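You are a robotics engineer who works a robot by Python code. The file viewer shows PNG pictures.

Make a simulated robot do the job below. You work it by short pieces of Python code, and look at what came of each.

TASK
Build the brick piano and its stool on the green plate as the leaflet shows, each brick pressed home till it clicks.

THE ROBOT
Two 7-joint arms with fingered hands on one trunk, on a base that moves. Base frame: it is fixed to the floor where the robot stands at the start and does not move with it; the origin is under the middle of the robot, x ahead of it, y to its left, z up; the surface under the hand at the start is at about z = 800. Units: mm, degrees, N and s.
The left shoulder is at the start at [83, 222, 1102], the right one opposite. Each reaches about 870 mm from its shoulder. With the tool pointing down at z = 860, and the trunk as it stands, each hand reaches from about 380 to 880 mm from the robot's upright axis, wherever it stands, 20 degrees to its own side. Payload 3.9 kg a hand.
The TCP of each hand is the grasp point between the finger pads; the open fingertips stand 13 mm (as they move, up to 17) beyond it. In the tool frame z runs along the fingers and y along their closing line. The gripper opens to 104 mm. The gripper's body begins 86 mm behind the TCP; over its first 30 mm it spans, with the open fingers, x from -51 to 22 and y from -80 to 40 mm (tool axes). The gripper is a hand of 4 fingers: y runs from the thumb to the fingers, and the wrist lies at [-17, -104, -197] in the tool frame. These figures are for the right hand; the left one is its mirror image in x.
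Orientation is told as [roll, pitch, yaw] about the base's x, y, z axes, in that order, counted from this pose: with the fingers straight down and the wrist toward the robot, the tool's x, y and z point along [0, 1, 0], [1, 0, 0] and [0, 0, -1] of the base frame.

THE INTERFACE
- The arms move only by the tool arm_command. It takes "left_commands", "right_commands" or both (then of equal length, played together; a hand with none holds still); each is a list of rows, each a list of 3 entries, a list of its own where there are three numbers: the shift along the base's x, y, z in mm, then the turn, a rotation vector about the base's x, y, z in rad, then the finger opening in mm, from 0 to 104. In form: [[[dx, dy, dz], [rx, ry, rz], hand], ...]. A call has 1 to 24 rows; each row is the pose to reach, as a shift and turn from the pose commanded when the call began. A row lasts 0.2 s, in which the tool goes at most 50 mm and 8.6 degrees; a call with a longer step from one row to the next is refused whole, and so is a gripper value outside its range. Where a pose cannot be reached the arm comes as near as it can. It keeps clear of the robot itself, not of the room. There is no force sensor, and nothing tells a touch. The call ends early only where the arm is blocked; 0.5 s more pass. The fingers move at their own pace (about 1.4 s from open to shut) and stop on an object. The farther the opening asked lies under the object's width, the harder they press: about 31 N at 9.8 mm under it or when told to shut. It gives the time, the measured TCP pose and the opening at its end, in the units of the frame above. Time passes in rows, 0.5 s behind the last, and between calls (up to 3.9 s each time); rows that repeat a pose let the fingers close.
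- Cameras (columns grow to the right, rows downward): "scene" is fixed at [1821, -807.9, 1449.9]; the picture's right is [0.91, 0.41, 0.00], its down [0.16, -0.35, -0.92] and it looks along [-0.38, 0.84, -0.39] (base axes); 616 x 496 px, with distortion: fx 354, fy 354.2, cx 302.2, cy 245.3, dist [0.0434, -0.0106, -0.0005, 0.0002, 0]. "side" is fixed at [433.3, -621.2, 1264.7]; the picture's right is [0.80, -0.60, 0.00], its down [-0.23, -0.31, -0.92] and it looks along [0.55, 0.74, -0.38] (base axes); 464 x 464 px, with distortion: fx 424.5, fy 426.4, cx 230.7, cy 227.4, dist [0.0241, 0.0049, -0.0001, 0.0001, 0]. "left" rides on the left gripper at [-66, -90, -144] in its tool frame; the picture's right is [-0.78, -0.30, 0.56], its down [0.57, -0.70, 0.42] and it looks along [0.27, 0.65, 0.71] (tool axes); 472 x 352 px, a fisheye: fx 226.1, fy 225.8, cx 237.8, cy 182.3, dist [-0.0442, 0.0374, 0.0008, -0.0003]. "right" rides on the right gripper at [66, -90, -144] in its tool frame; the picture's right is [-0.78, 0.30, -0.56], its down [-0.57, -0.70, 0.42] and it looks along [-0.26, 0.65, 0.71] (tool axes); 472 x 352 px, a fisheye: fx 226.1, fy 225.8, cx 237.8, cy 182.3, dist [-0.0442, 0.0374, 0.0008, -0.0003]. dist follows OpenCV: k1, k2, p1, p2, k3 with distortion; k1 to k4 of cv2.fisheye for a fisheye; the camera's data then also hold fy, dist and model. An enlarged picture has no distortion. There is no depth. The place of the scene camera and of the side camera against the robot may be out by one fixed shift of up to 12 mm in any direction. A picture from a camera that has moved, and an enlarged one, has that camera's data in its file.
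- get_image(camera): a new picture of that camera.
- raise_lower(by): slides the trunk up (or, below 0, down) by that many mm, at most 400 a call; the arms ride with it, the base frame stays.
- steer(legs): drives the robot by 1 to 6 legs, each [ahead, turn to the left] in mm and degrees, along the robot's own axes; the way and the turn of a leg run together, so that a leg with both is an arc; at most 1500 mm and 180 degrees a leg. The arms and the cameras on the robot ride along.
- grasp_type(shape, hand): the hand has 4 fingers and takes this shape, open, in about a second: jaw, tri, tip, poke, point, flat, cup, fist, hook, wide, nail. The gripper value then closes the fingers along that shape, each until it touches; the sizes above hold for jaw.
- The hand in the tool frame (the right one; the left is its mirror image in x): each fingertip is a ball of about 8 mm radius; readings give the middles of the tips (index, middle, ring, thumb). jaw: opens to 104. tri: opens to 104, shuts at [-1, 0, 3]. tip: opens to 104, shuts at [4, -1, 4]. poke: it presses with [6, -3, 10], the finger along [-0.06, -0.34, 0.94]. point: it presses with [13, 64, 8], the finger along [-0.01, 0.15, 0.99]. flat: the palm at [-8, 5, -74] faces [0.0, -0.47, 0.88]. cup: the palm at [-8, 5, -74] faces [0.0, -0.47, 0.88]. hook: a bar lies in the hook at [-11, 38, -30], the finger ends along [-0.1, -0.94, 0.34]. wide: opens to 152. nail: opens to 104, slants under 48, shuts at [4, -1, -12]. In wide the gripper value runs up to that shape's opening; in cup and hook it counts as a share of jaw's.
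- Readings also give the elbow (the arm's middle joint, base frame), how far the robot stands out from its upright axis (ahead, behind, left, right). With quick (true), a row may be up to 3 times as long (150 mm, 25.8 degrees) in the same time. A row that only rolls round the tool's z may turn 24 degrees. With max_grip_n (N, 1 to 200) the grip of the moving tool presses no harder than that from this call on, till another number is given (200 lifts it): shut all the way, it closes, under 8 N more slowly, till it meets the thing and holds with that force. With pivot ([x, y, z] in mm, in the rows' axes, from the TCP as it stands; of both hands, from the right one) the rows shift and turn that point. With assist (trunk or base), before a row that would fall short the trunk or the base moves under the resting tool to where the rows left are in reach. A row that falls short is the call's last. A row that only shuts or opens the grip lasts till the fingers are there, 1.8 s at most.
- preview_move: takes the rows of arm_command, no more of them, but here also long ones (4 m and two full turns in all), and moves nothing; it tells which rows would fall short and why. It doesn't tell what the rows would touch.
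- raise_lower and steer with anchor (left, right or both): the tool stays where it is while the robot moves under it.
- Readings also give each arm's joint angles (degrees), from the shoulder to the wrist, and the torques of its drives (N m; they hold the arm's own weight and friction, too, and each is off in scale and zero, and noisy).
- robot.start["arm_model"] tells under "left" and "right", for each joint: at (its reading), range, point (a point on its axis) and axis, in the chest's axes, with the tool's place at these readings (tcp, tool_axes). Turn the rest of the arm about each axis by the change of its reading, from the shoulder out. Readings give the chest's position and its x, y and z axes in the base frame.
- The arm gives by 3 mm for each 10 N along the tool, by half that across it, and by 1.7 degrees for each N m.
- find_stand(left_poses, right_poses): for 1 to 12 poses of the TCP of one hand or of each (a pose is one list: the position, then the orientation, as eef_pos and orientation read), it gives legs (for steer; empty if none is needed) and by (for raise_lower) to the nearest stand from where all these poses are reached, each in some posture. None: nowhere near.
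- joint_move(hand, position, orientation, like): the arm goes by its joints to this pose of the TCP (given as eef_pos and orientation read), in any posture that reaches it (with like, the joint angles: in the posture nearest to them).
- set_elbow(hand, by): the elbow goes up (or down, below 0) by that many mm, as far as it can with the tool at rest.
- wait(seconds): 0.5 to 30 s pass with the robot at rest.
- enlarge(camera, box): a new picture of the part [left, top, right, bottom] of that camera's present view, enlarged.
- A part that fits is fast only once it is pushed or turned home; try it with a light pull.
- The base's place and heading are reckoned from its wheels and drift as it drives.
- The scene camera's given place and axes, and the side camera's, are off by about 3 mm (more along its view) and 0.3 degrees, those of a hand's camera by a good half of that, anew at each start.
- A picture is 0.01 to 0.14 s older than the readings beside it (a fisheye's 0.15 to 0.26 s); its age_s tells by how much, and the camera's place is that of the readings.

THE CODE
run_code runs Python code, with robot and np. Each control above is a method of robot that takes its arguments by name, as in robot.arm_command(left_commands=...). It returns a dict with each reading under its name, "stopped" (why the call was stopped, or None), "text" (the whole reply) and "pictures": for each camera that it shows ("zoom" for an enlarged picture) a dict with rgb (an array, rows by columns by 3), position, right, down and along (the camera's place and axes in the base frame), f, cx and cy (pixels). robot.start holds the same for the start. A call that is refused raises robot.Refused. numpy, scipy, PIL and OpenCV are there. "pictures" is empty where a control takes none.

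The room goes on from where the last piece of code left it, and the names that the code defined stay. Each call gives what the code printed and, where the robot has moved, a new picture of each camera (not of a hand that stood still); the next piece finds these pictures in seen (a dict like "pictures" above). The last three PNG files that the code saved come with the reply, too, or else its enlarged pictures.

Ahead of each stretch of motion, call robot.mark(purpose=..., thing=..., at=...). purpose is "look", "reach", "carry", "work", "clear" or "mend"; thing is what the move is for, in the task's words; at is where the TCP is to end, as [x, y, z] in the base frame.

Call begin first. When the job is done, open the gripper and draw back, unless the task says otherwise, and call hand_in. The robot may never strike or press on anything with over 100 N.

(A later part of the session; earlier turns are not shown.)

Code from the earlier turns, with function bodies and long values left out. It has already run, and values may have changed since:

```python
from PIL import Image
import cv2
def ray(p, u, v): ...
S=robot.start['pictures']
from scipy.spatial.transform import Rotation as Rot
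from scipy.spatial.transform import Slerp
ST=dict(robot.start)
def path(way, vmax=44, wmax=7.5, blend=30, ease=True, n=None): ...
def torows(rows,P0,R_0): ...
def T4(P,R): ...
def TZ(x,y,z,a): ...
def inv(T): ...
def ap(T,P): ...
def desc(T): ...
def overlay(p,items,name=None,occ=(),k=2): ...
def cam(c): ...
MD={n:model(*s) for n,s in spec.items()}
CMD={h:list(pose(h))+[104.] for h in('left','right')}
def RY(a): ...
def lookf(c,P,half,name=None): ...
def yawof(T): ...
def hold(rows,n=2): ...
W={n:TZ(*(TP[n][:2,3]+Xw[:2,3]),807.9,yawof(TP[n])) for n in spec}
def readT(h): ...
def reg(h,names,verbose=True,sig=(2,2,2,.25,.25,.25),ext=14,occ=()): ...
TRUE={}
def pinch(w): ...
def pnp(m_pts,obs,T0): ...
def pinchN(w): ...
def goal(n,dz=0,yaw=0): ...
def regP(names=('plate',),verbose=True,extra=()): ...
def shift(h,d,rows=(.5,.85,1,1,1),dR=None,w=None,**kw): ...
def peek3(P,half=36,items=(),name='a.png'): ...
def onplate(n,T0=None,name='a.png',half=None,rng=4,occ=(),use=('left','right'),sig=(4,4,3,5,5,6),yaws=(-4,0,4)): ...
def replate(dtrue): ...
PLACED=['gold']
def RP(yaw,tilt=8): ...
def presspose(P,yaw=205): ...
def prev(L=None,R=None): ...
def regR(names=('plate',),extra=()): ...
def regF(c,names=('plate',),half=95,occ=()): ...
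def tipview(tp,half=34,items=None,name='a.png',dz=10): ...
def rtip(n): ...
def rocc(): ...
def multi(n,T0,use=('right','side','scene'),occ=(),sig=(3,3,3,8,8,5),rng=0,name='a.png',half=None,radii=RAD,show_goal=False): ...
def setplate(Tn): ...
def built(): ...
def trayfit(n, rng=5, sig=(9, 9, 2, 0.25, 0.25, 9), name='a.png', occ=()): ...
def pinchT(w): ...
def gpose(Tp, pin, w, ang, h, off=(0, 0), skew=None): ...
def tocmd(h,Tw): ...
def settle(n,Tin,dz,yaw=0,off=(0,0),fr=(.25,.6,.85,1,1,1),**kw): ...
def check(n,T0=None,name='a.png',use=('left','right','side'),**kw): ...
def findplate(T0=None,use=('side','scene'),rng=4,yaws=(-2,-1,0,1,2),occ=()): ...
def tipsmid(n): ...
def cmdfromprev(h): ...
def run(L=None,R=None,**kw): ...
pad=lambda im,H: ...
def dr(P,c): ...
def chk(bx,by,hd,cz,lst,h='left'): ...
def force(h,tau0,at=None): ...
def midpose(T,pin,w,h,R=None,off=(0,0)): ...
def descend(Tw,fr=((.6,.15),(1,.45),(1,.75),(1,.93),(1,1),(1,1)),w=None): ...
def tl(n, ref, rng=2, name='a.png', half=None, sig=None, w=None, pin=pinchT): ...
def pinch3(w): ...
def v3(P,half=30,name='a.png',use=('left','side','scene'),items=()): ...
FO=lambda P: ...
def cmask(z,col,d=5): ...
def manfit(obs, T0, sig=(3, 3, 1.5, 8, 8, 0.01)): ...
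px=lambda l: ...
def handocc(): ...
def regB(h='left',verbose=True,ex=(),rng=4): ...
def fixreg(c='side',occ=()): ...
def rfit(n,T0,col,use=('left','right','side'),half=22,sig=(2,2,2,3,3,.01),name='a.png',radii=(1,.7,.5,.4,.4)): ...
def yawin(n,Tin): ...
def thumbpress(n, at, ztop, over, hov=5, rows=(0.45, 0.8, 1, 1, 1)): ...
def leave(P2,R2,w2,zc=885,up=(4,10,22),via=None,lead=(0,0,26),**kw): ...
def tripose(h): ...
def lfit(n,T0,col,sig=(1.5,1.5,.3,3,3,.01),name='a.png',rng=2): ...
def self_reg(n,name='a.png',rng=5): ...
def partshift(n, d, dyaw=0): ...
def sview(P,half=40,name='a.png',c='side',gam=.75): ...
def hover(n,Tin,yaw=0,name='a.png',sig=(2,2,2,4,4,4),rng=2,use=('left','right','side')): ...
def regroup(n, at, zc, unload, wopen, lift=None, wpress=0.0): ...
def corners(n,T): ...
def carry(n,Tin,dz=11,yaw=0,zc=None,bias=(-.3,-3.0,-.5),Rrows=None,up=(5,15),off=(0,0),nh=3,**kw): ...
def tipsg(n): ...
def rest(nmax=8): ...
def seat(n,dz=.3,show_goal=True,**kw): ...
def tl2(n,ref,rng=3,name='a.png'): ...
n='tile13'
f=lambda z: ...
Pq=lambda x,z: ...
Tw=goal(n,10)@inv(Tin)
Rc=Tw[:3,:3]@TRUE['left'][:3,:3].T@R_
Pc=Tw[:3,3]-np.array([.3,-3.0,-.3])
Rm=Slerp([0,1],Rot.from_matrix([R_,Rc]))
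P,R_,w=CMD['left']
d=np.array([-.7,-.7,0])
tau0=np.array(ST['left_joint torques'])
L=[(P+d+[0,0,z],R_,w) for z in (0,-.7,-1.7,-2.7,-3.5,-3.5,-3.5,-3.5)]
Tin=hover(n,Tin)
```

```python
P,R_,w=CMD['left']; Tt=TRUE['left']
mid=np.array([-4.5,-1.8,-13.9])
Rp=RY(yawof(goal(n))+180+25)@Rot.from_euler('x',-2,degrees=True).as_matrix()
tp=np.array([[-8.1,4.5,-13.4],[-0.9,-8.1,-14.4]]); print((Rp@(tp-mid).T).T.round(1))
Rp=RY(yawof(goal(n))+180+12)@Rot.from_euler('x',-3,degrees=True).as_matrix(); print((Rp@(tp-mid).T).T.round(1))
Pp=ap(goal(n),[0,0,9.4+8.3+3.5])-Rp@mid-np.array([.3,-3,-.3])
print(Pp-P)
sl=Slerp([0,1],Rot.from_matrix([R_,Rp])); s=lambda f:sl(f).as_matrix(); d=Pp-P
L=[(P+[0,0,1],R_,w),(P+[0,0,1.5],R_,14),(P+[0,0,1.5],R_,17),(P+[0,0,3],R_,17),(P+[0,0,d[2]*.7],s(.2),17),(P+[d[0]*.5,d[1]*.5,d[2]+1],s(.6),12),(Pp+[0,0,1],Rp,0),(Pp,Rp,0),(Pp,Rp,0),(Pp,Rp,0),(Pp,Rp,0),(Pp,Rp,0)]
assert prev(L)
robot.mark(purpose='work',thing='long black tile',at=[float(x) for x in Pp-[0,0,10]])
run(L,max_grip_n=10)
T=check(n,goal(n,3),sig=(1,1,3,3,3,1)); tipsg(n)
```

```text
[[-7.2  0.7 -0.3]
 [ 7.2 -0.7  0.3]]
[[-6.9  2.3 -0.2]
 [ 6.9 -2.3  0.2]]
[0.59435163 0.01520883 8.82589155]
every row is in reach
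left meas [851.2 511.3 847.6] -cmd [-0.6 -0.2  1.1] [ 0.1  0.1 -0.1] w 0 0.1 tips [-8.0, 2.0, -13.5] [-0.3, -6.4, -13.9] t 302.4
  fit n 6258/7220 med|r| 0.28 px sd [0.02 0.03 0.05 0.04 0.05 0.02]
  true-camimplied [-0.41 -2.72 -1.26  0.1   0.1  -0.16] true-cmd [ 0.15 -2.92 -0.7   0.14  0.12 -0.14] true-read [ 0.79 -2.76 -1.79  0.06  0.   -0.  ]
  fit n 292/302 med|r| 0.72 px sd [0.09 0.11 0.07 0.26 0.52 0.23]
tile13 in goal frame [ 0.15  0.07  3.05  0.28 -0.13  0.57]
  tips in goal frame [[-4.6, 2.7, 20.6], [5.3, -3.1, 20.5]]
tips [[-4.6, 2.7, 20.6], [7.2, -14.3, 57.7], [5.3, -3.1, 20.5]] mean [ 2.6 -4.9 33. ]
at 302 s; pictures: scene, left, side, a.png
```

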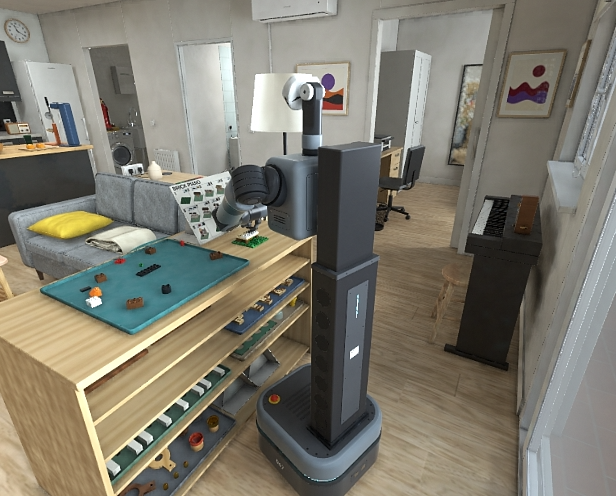

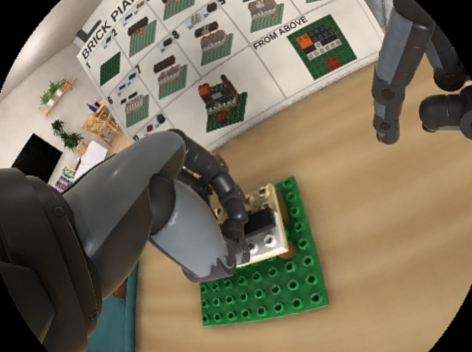

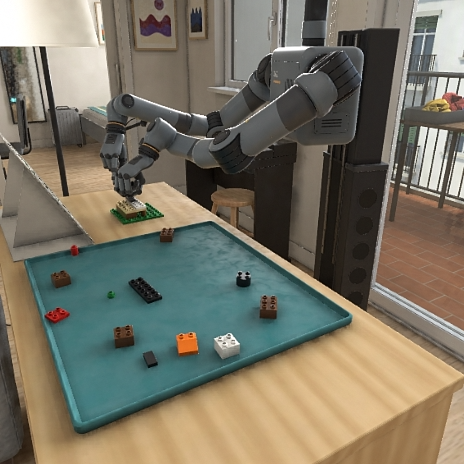

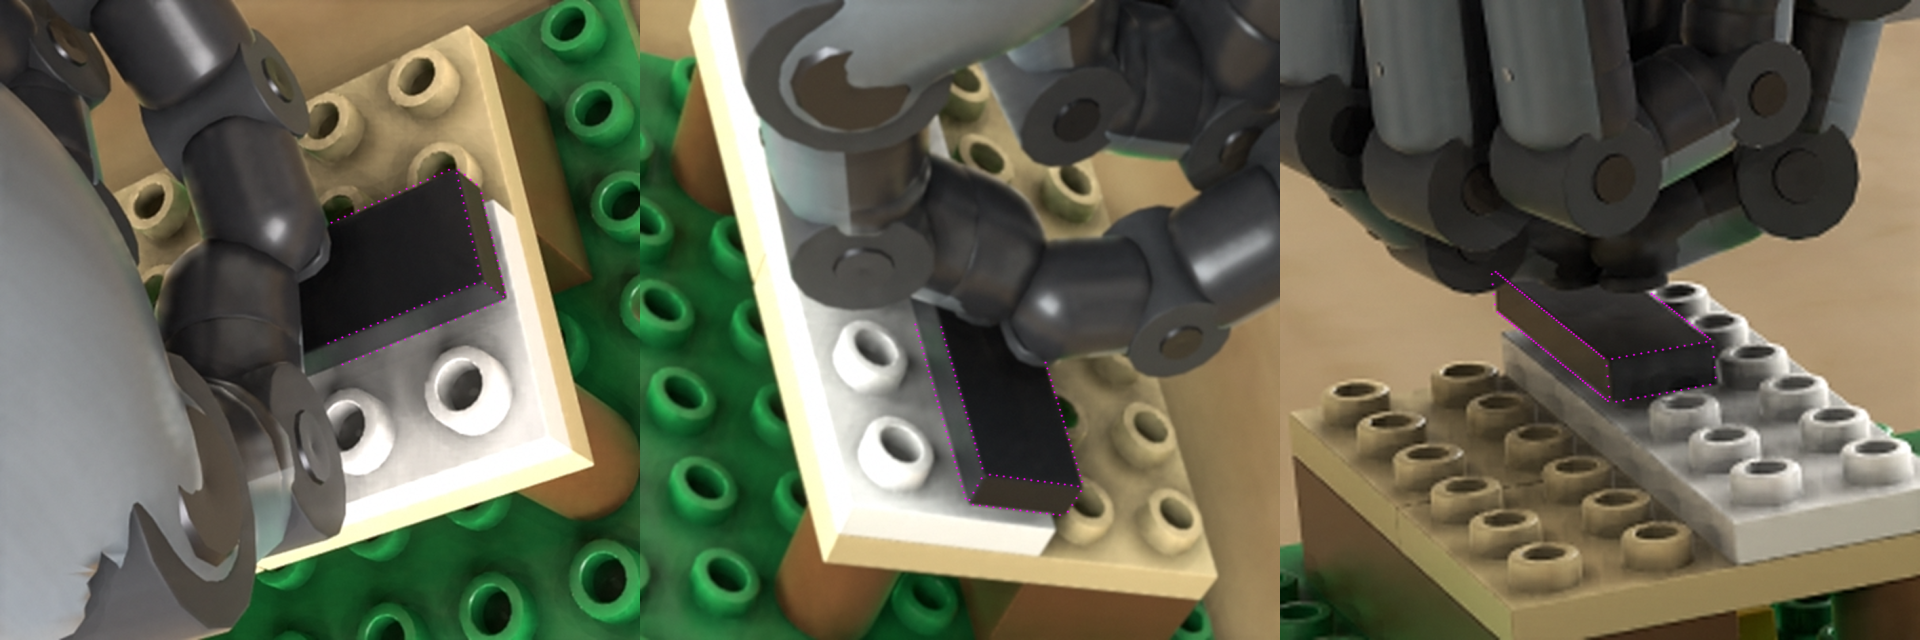

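```python
P,R_,w=CMD['left']; tau0=np.array(ST['left_joint torques'])
L=[(P+[0,0,-z],R_,w) for z in (2.5,5.5,8.5,11.5,14,14,14,14)]
run(L); print(force('left',tau0))
T=seat(n)
```

```text
left meas [851.9 512.6 839.6] -cmd [0.1 1.1 7.1] [ 0.5  0.3 -0.2] w 0 0.1 tips [-8.0, 2.0, -13.5] [-0.2, -7.3, -14.5] t 304.1
[ 1.6 -2.1 12.5]
  fit n 6746/7084 med|r| 0.60 px sd [0.03 0.04 0.01 0.01 0.01 0.03]
plate [861.52 488.9  800.41   0.01  -0.02  -0.79] moved [ 0.16 -0.35  0.02 -0.   -0.    0.18]
  fit n 5912/6820 med|r| 0.29 px sd [0.02 0.03 0.05 0.04 0.05 0.02]
  true-camimplied [-0.04 -2.59 -2.14  0.04  0.11  0.03] true-cmd [ 0.38 -2.73  5.76  0.5   0.29 -0.05] true-read [ 0.31 -3.86 -1.33  0.05 -0.    0.11]
  fit n 240/250 med|r| 0.53 px sd [0.09 0.1  0.07 0.26 0.55 0.2 ]
tile13 in goal frame [-0.05 -0.07  0.29 -0.28  0.88  0.51]
  tips in goal frame [[-4.4, 3.2, 13.1], [6.3, -2.6, 13.5]]
tips [[-4.4, 3.2, 13.1], [6.9, -14.4, 56.5], [6.3, -2.6, 13.5]] mean [ 2.9 -4.6 27.7]
{'front-right': 0.05, 'front-left': 0.28, 'back-right': 0.29, 'back-left': 0.53}
at 304 s; pictures: scene, left, side, a.png
```

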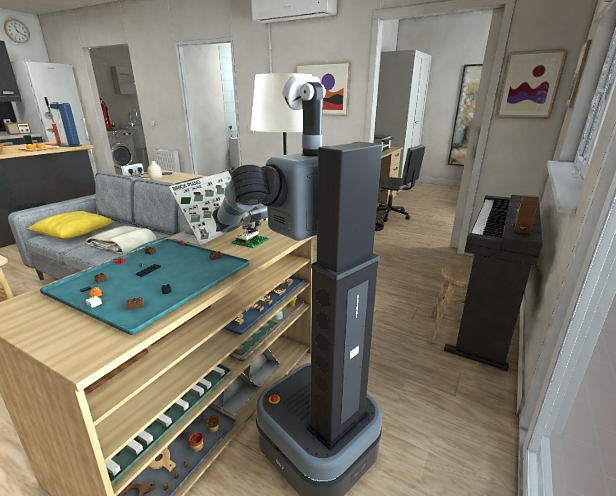

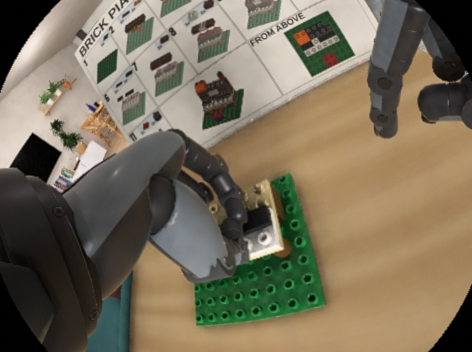

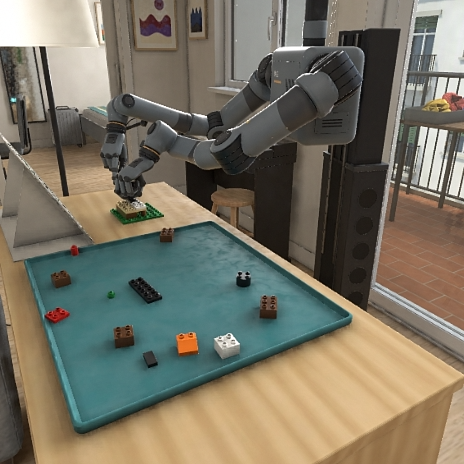

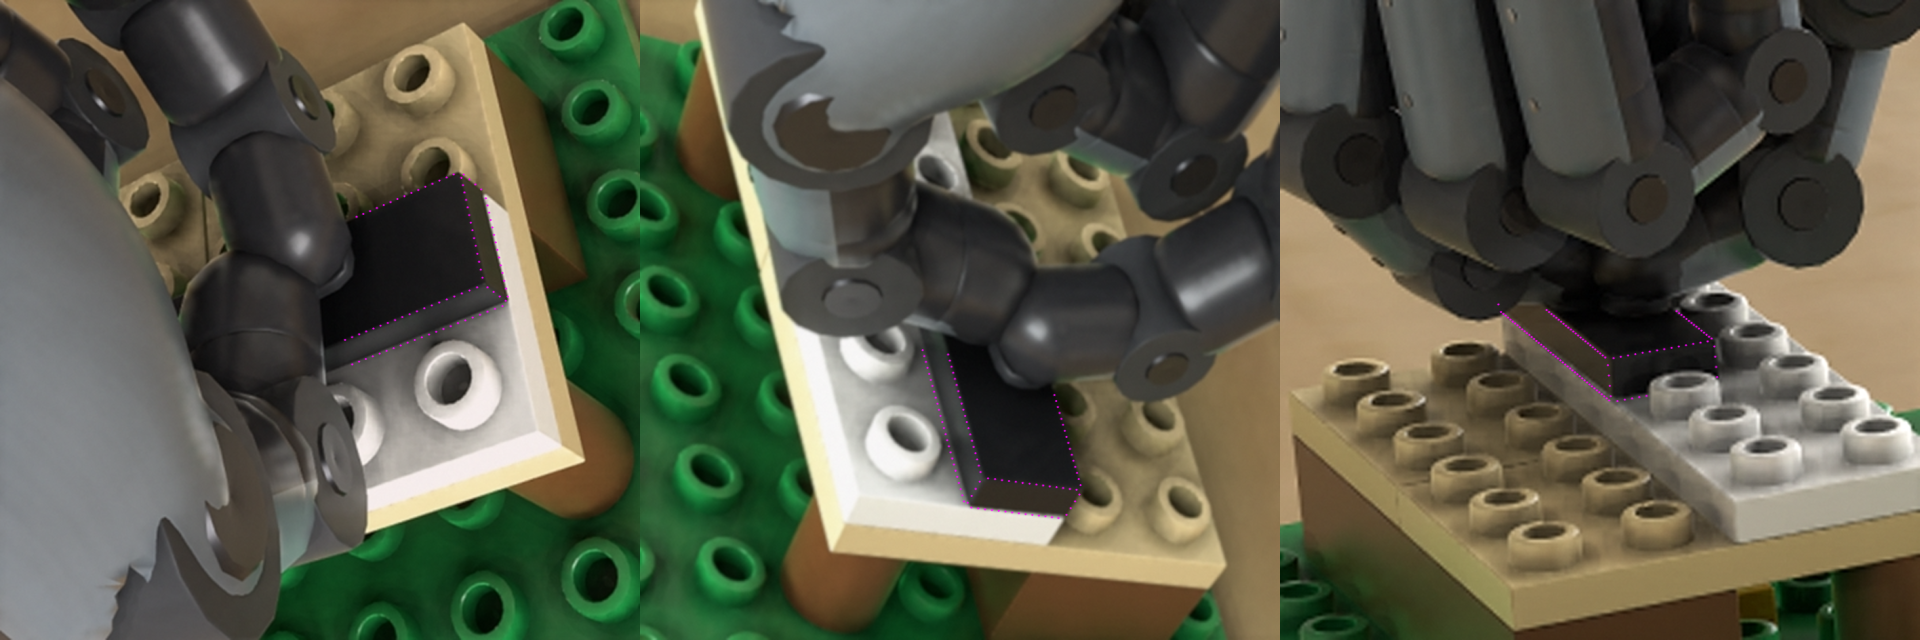

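```python
P,R_,w=CMD['left']
L=[(P+[0,0,-z],R_,w) for z in (2,4,4,4,4)]
run(L); print(force('left',tau0))
T=seat(n)
```

```text
left meas [851.8 512.9 839.2] -cmd [-0.   1.4 10.7] [ 0.6  0.3 -0.2] w 0 0.1 tips [-6.8, 1.6, -14.7] [0.6, -6.8, -15.0] t 305.2
[-0.6  1.  14.1]
  fit n 6749/7083 med|r| 0.59 px sd [0.03 0.04 0.01 0.01 0.01 0.03]
plate [861.51 488.89 800.43   0.01  -0.02  -0.79] moved [-0.01 -0.01  0.02 -0.   -0.    0.  ]
  fit n 5968/6879 med|r| 0.29 px sd [0.02 0.03 0.05 0.04 0.05 0.02]
  true-camimplied [ 0.03 -2.5  -2.15  0.02  0.13  0.02] true-cmd [ 0.39 -2.42  9.36  0.61  0.37 -0.07] true-read [ 0.43 -3.86 -1.33  0.06  0.06  0.09]
  fit n 250/259 med|r| 0.58 px sd [0.09 0.1  0.07 0.26 0.57 0.21]
tile13 in goal frame [ 0.01  0.    0.26 -0.1   0.31  0.5 ]
  tips in goal frame [[-3.6, 2.4, 13.9], [6.1, -3.2, 13.6]]
tips [[-3.6, 2.4, 13.9], [7.0, -14.2, 56.0], [6.1, -3.2, 13.6]] mean [ 3.1 -5.  27.8]
{'front-right': 0.18, 'front-left': 0.26, 'back-right': 0.27, 'back-left': 0.35}
at 305 s; pictures: scene, side, a.png
```

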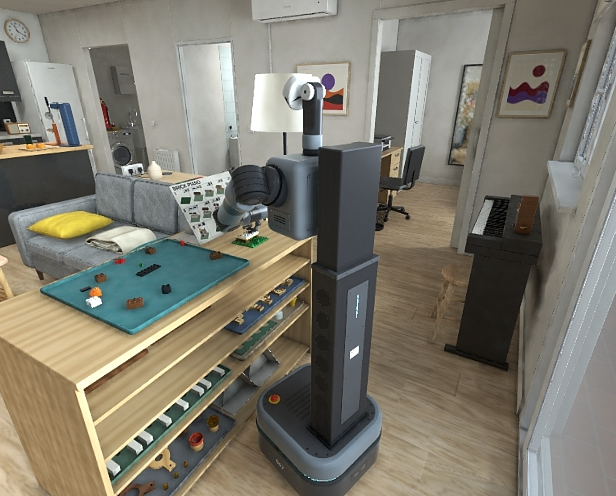

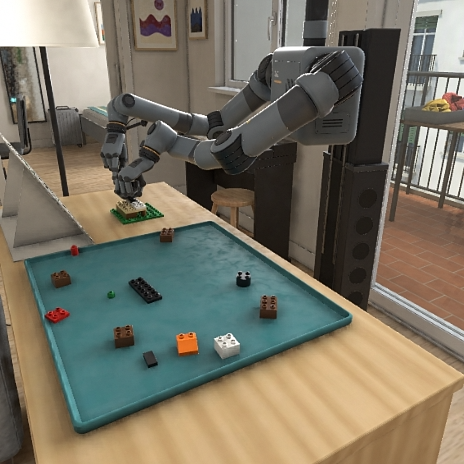

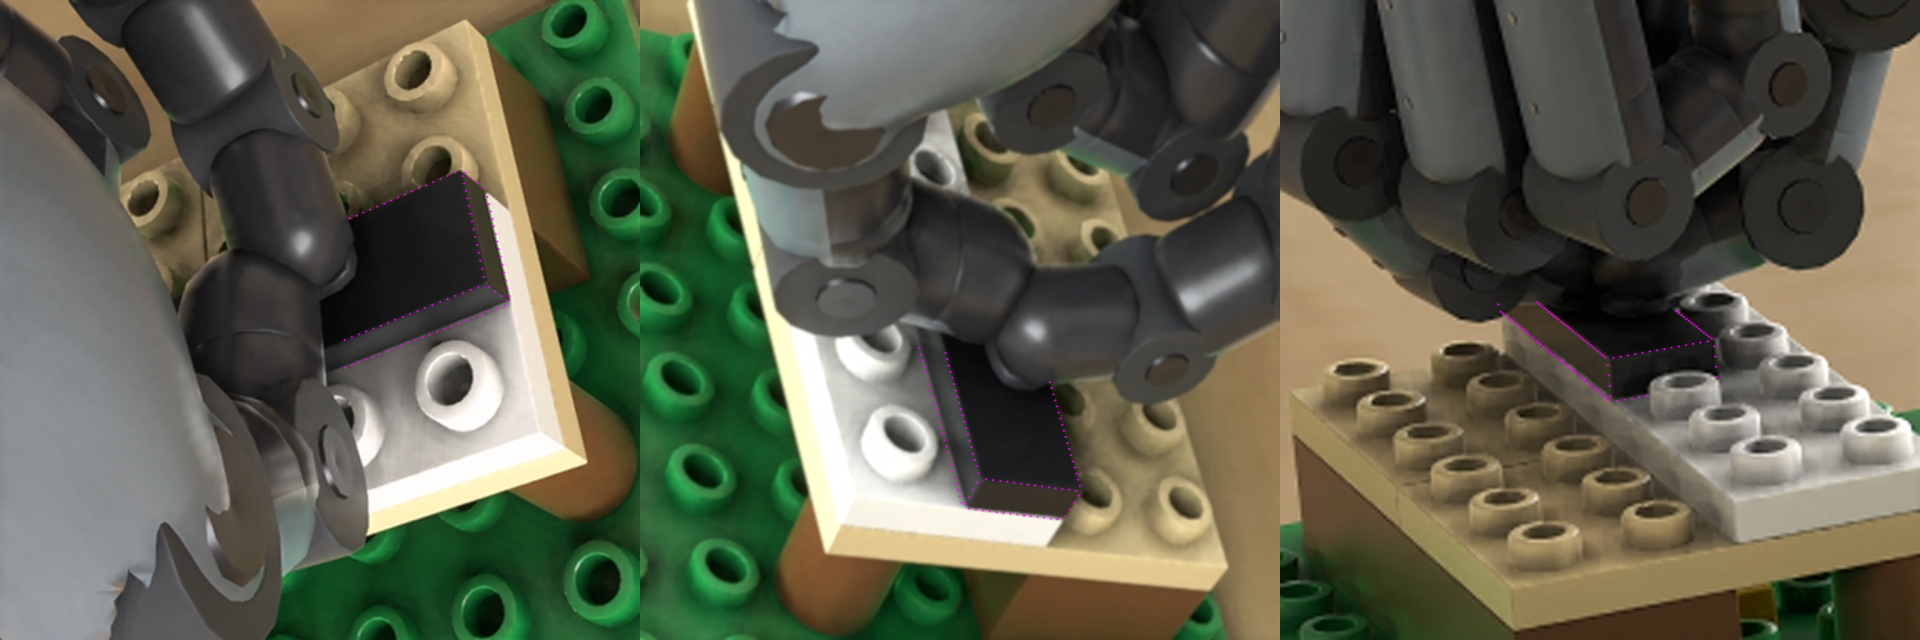

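```python
PLACED.append(n); W[n]=goal(n)
zs=multi.z; Tt=TRUE['left']
def unp(z,u,v):
    H,Wd=z['rgb'].shape[:2]; k=H/640; return u*k+(Wd-H)//2, v*k
def hit(z,u,v,x):
    o=ap(inv(Tt),np.array(z['position'])); d=Tt[:3,:3].T@ray(z,*unp(z,u,v)); return (o+d*(x-o[0])/d[0]).round(1)
for x in (7,9,11): print('side',hit(zs[2],1802-1280,203,x),hit(zs[2],1802-1280,203+61,x),'right',hit(zs[1],833-640,298,-x))
print(ST['left_fingertips'])
n='tile12'
S['side']=cam('side'); z=lookf('side',W[n][:3,3]+[25,0,8]+FO(W[n][:3,3]),100)
Image.fromarray(cv2.resize(overlay(z,[(MD[k],TZ(*FO(W[k][:3,3]),0)@W[k]) for k in('tile12','orange','b22b','white22')]),(1100,1100),interpolation=cv2.INTER_CUBIC)).save('a.png')
for k in('tile12','orange','b22b','white22'): print(k,desc(W[k]))
```

```text
side [  7.  -28.6 -20.4] [  7.  -28.4 -11.4] right [ -7.  -31.4 -21. ]
side [  9.  -27.4 -21.1] [  9.  -27.1 -12.1] right [ -9.  -33.  -23.4]
side [ 11.  -26.1 -21.8] [ 11.  -25.9 -12.8] right [-11.  -34.5 -25.8]
[[-6.8, 1.6, -14.7], [11.1, -3.0, -57.4], [30.6, -5.1, -63.7], [0.6, -6.8, -15.0]]
tile12 [ 625.16 -175.93  807.9     0.      0.     -6.38]
orange [ 688.77 -182.22  807.9     0.      0.   -108.92]
b22b [ 606.93 -105.12  807.9     0.      0.    -15.7 ]
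white22 [ 742.23 -221.83  807.9     0.      0.     -6.09]
at 305 s; pictures: a.png
```

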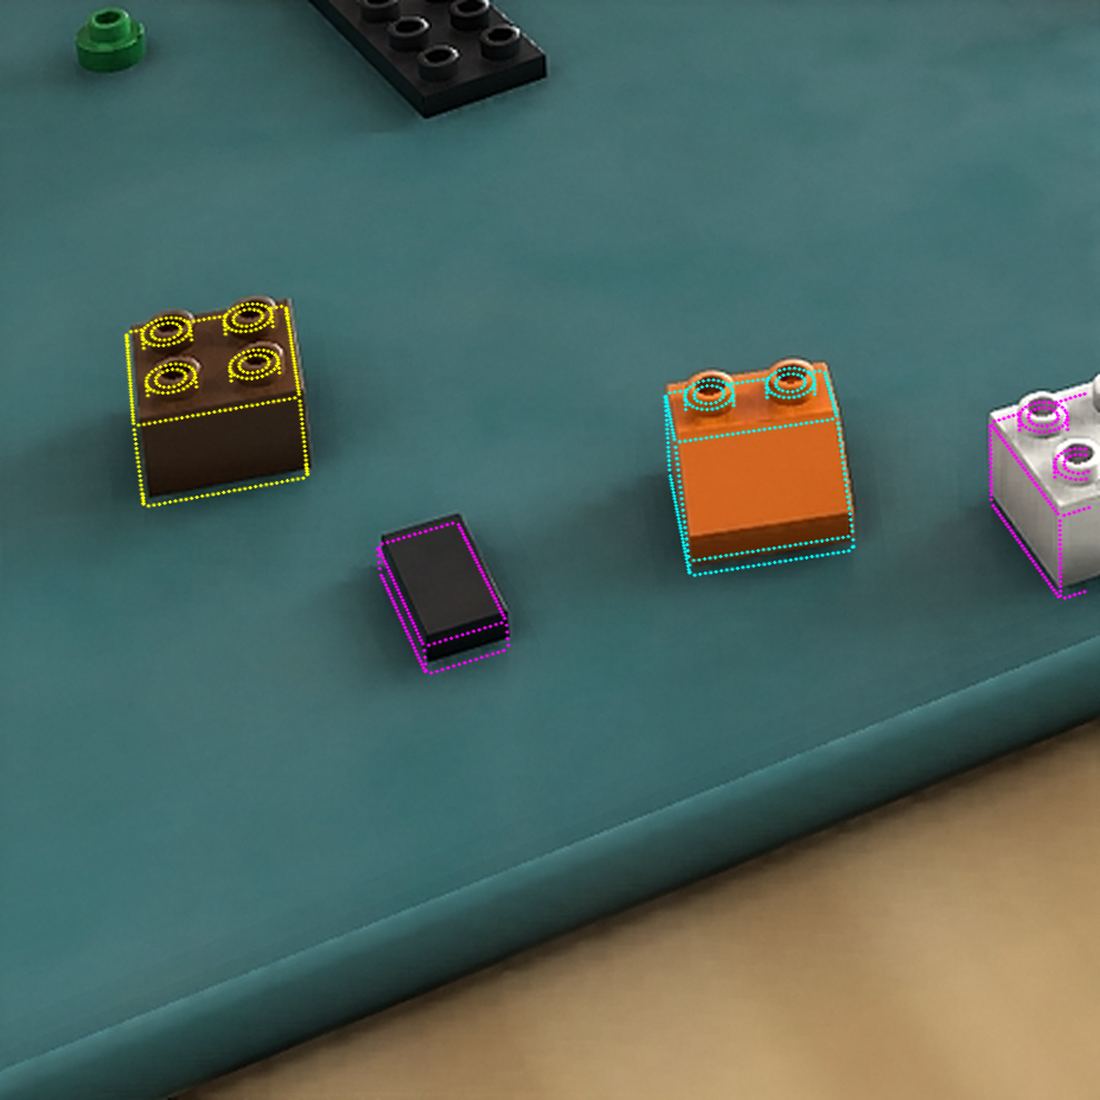

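```python
n='tile12'
R=RY(yawof(W[n])+180+23); Pt=W[n][:3,3]-R@np.array([-4.4,-1.6,0])+[0,1.5,0]; Pt[2]=807.9+34-12.2
P2=Pt-np.array([.3,-.8,-.5])
L=leave(P2,R,17.,zc=872,up=(6,14,24)); L=hold(L,3); print(len(L),[np.round(l[0]).tolist() for l in L]); assert prev(L)
print(robot.preview_move(left_commands=torows([(P2-[0,0,27],R,17.)],CMD['left'][0],CMD['left'][1]))['text'][:200])
```

```text
24 [[852.0, 511.0, 835.0], [852.0, 511.0, 843.0], [852.0, 511.0, 853.0], [847.0, 498.0, 866.0], [834.0, 457.0, 872.0], [820.0, 414.0, 872.0], [806.0, 371.0, 872.0], [791.0, 328.0, 872.0], [777.0, 285.0, 872.0], [763.0, 242.0, 872.0], [749.0, 199.0, 872.0], [735.0, 155.0, 872.0], [720.0, 112.0, 872.0], [706.0, 69.0, 872.0], [692.0, 26.0, 872.0], [678.0, -17.0, 872.0], [663.0, -60.0, 872.0], [649.0, -103.0, 872.0], [636.0, -143.0, 863.0], [628.0, -169.0, 839.0], [625.0, -178.0, 830.0], [625.0, -178.0, 830.0], [625.0, -178.0, 830.0], [625.0, -178.0, 830.0]]
every row is in reach
every row is in reach
left fingertips at the last pose, as now bent (base frame): [[621.0, -172.0, 817.0], [631.0, -188.0, 860.0], [638.0, -205.0, 867.0], [632.0, -177.0, 818.0]]
at 305 s; pictures: scene, side
```

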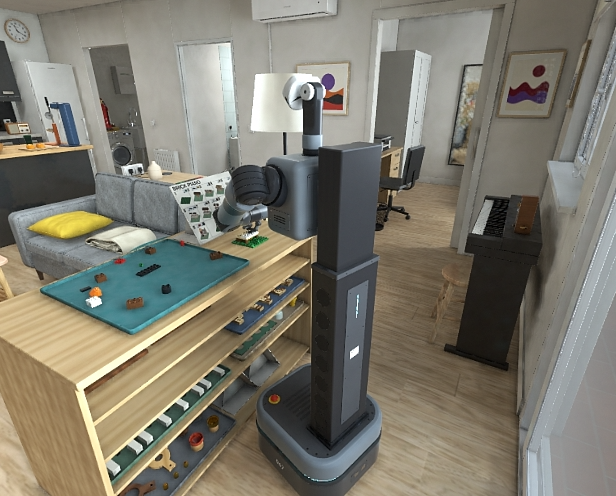

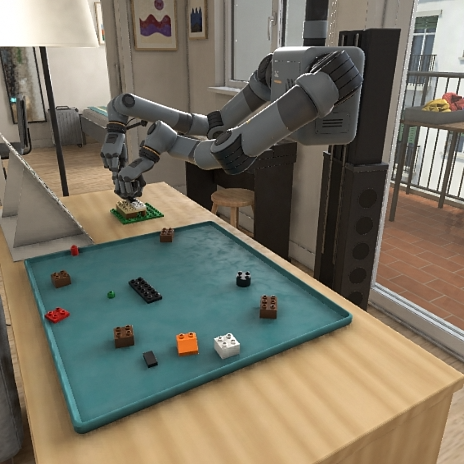

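```python
robot.mark(purpose='reach',thing='short black tile',at=[float(x) for x in P2-[0,0,26]])
run(L)
T=tl2(n,['b22b','orange','white22'],rng=4)
S['side']=cam('side');S['scene']=cam('scene')
v3(W[n][:3,3]+[20,0,12],60,items=[(MD[k],W[k]) for k in(n,'orange')])
```

```text
left meas [ 623.8 -178.   828.4] -cmd [-0.8  0.3 -1.8] [ 0.1  0.1 -0.1] w 17.0 16.6 tips [-9.5, 14.6, -11.8] [0.2, -17.6, -12.8] t 310.1
  fit n 820/897 med|r| 0.51 px sd [0.02 0.03 0.04 0.08 0.08 0.02]
  true-camimplied [-1.16 -0.55 -0.81  0.2  -0.02  0.  ] true-cmd [-1.15 -0.78 -0.7   0.17  0.11 -0.13] true-read [-0.37 -1.08  1.1   0.1  -0.01 -0.01]
  fit n 88/88 med|r| 0.45 px sd [0.07 0.1  0.1  0.1  0.1  0.35]
tile12 [ 625.13 -175.5   807.9    -0.     -0.01   -7.03] moved [-0.02  0.42 -0.   -0.   -0.01 -0.65] 
 tips in part frame [[-18.4, -0.9, 33.5], [15.0, 3.1, 34.4]] mid [-1.7  1.1 33.9]
[[-18.4, -0.9, 33.5], [5.8, -12.8, 67.4], [15.0, 3.1, 34.4]] part in tool [-2.9 -2.7 21.6]
at 310 s; pictures: scene, left, side, a.png
```

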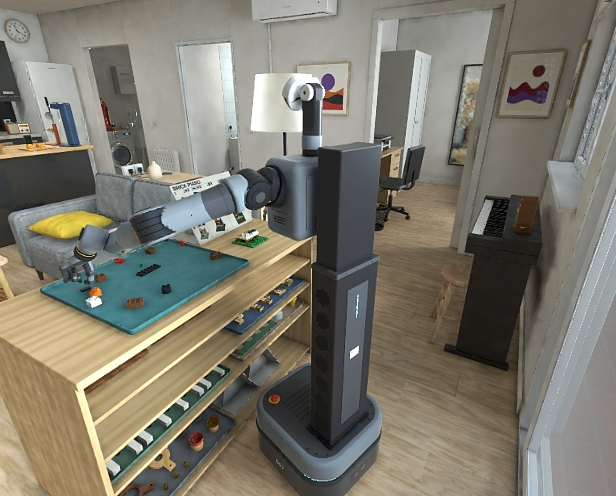

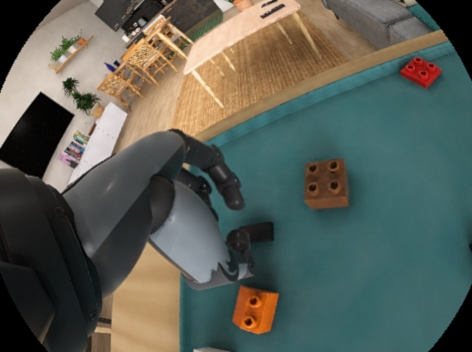

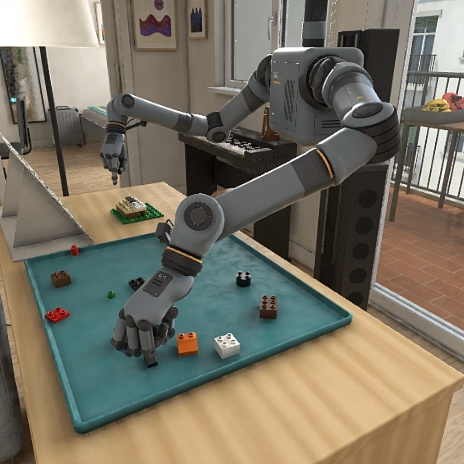

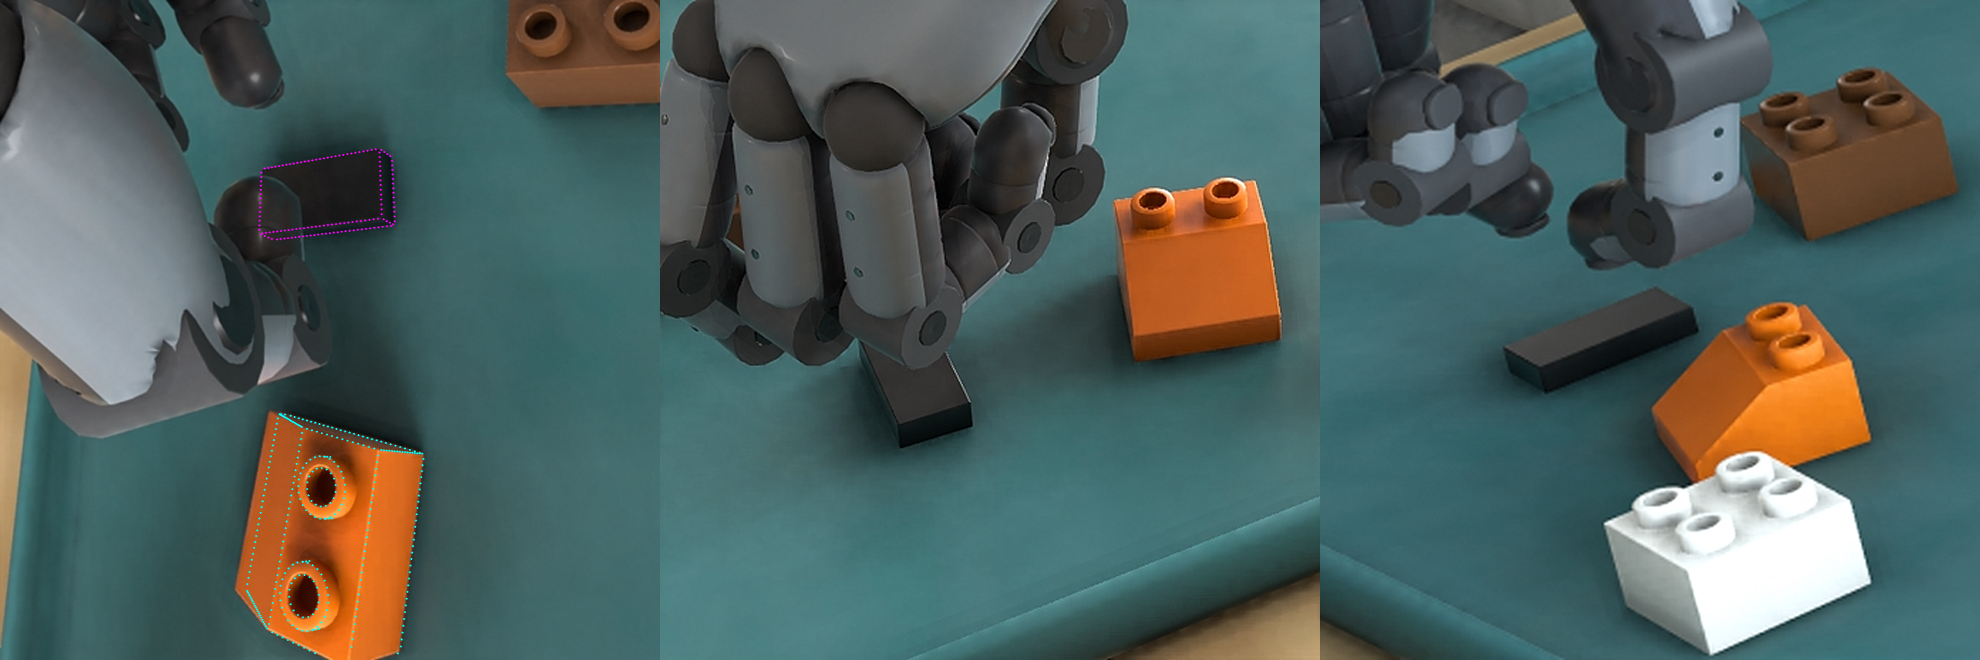

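```python
Tt=TRUE['left']
for sk,dy,dx in((23,1.5,0),(23,2.5,-.5),(26,2.5,-.5),(20,2.5,-.5)):
    R=RY(yawof(W[n])+180+sk); Pt=ap(W[n],[dx,dy,0])-R@np.array([-4.4,-1.6,0]); Pt[2]=807.9+7.6-12.0; Tw=T4(Pt,R)
    print(sk,dy,'tips',ap(inv(W[n])@Tw,np.array([[-8.8,14.7,-12],[-.3,-18.2,-13.1]])).round(1).tolist(),'joint corners in orange',ap(inv(W['orange'])@Tw,np.array([[9,-50,-20],[-9,-50,-20]])).round(1).tolist())
```

```text
23 1.5 tips [[-16.7, -0.8, 7.6], [16.9, 4.2, 8.7]] joint corners in orange [[-3.9, -15.3, 15.6], [-18.6, -25.6, 15.6]]
23 2.5 tips [[-17.2, 0.2, 7.6], [16.4, 5.2, 8.7]] joint corners in orange [[-4.8, -16.0, 15.6], [-19.5, -26.3, 15.6]]
26 2.5 tips [[-17.1, -0.7, 7.6], [16.2, 6.1, 8.7]] joint corners in orange [[-7.2, -17.0, 15.6], [-21.4, -28.0, 15.6]]
20 2.5 tips [[-17.3, 1.1, 7.6], [16.5, 4.3, 8.7]] joint corners in orange [[-2.2, -15.2, 15.6], [-17.5, -24.7, 15.6]]
at 310 s; pictures: none, as the robot has not moved
```

```python
R=RY(yawof(W[n])+180+24); Pt=ap(W[n],[-.4,2.3,0])-R@np.array([-4.4,-1.6,0]); Pt[2]=807.9-4.0; Tw=T4(Pt,R)
L=descend(Tw,fr=((.8,.2),(1,.5),(1,.75),(1,.92),(1,1),(1,1),(1,1),(1,1)))
assert prev(L); tau0=np.array(ST['left_joint torques'])
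run(L); print(force('left',tau0))
T=tl2(n,['b22b','white22'],rng=3,name=None)
S['side']=cam('side');S['scene']=cam('scene')
v3(W[n][:3,3]+[20,0,12],50,items=[(MD[k],W[k]) for k in(n,'orange')])
```

```text
step [  1.3   1.2 -25.6]
every row is in reach
left meas [ 625.  -176.5  804.8] -cmd [-0.9  0.6  0.2] [ 0.2  0.3 -0.3] w 17.0 16.6 tips [-9.5, 14.6, -11.8] [0.2, -17.6, -12.8] t 311.8
[ 0.6 -0.5  0.4]
  fit n 532/545 med|r| 0.49 px sd [0.04 0.04 0.04 0.08 0.09 0.03]
  true-camimplied [-1.99 -1.22 -1.42  0.18 -0.02  0.11] true-cmd [-1.48 -0.79 -0.54  0.33  0.22 -0.1 ] true-read [-0.56 -1.36 -0.74  0.12 -0.11  0.2 ]
  fit n 79/81 med|r| 0.43 px sd [0.08 0.1  0.1  0.1  0.1  0.34]
tile12 [ 623.92 -175.28  807.9     0.01    0.     -6.47] moved [-1.21  0.22 -0.    0.01  0.    0.57] 
 tips in part frame [[-16.3, 0.4, 8.0], [17.1, 4.3, 8.9]] mid [0.4 2.3 8.5]
[[-16.3, 0.4, 8.0], [7.9, -11.6, 41.9], [17.1, 4.3, 8.9]] part in tool [-2.6 -0.3 -3.8]
at 312 s; pictures: scene, left, side, a.png
```

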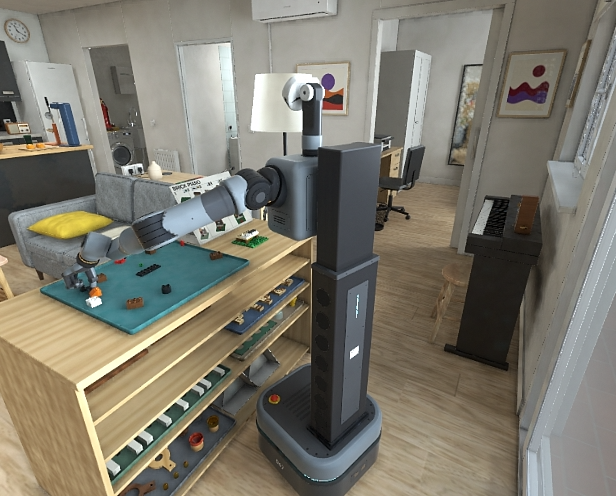

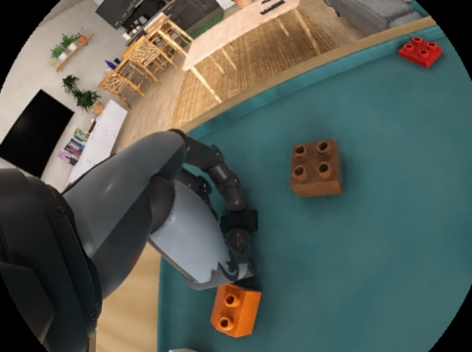

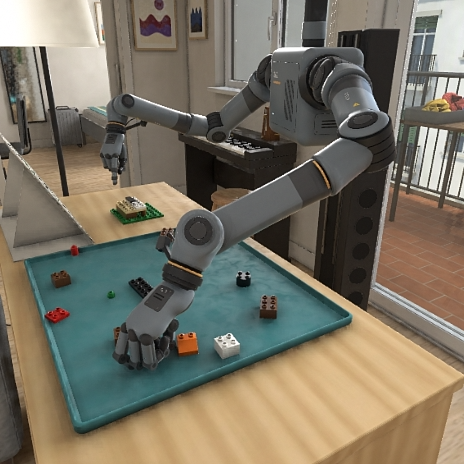

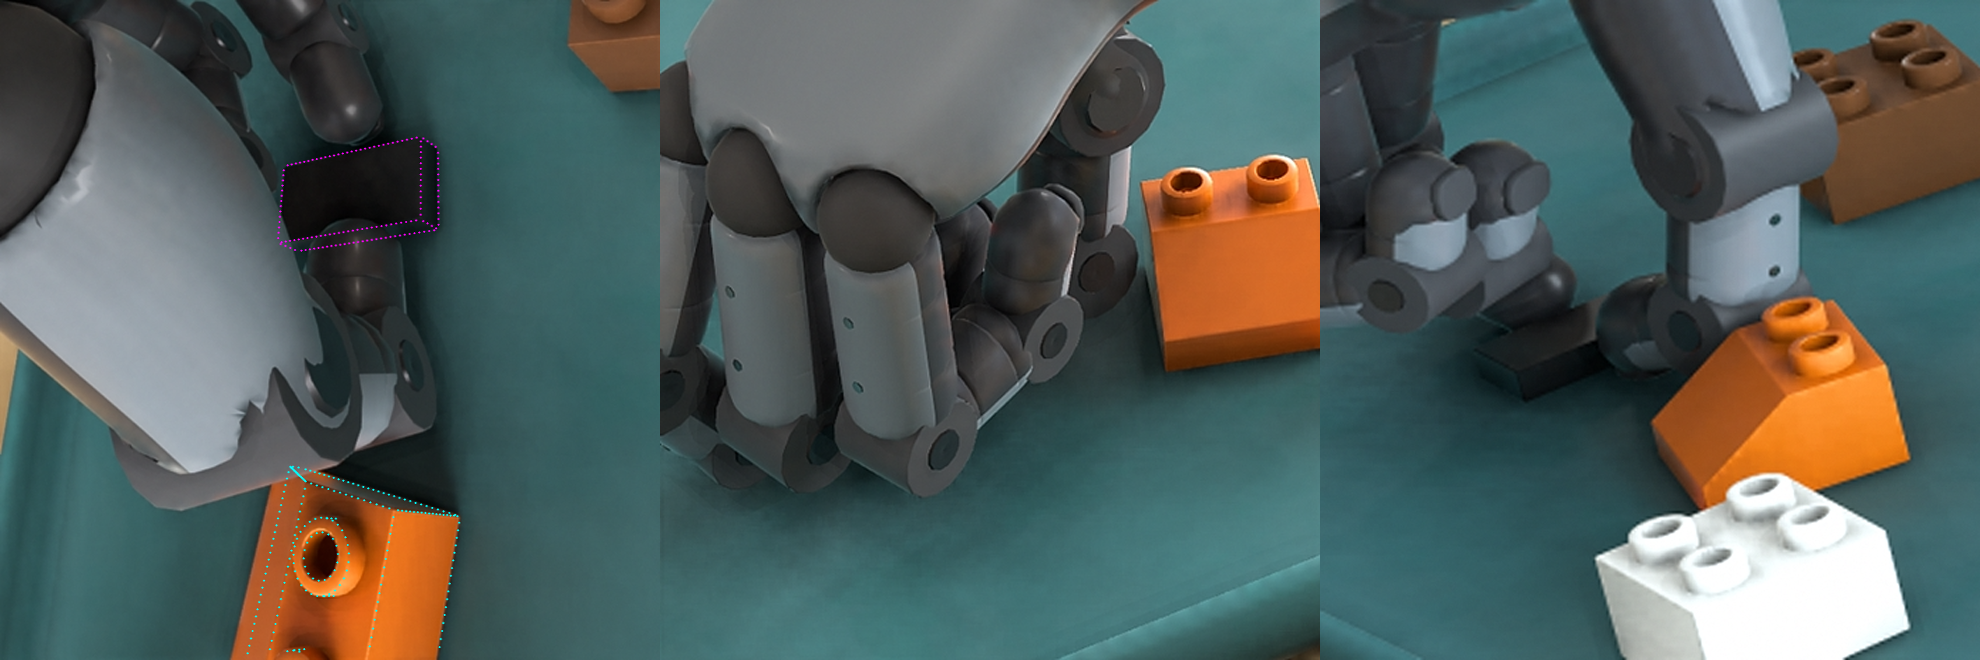

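```python
TinA=inv(TRUE['left'])@W[n]
P,R_,w=CMD['left']
L=[(P+[0,0,-.8],R_,17.)]+[(P+[0,0,-.8],R_,0.)]*6
run(L,max_grip_n=5)
print(ST['left_fingertips'],ST.get('left_gripper'))
robot.mark(purpose='carry',thing='short black tile',at=[float(x) for x in goal(n,3)[:3,3]])
P,R_,w=CMD['left']
L=[(P+[0,0,z],R_,0.) for z in (2,6,12,16,16,16,16)]
run(L)
oc=[(handocc(),readT('left'))]
Tt=reg('left',['b22b','white22'],occ=oc,sig=(6,6,3,.25,.25,.25))
S['side']=cam('side');S['scene']=cam('scene')
v3(W[n][:3,3]+[0,0,18],32,items=[(MD[n],Tt@TinA)])
```

```text
left meas [ 625.3 -176.4  805. ] -cmd [-0.6  0.7  1.2] [ 0.2  0.3 -0.3] w 0.0 10.3 tips [-8.0, 12.7, -10.8] [-0.1, -15.0, -13.3] t 313.7
[[-8.0, 12.7, -10.8], [11.2, -2.6, -54.5], [29.9, -6.3, -61.8], [-0.1, -15.0, -13.3]] None
left meas [ 626.5 -176.1  819.4] -cmd [ 0.6  1.  -0.4] [ 0.2  0.3 -0.3] w 0.0 9.9 tips [-7.8, 11.3, -11.0] [-0.9, -15.2, -12.3] t 315.2
  fit n 531/549 med|r| 0.49 px sd [0.04 0.03 0.05 0.09 0.09 0.03]
  true-camimplied [-0.61 -0.92 -1.22  0.16 -0.13  0.03] true-cmd [-1.16 -0.67 -0.66  0.31  0.18 -0.1 ] true-read [-1.74 -1.64 -0.26  0.11 -0.15  0.19]
at 315 s; pictures: scene, left, side, a.png
```

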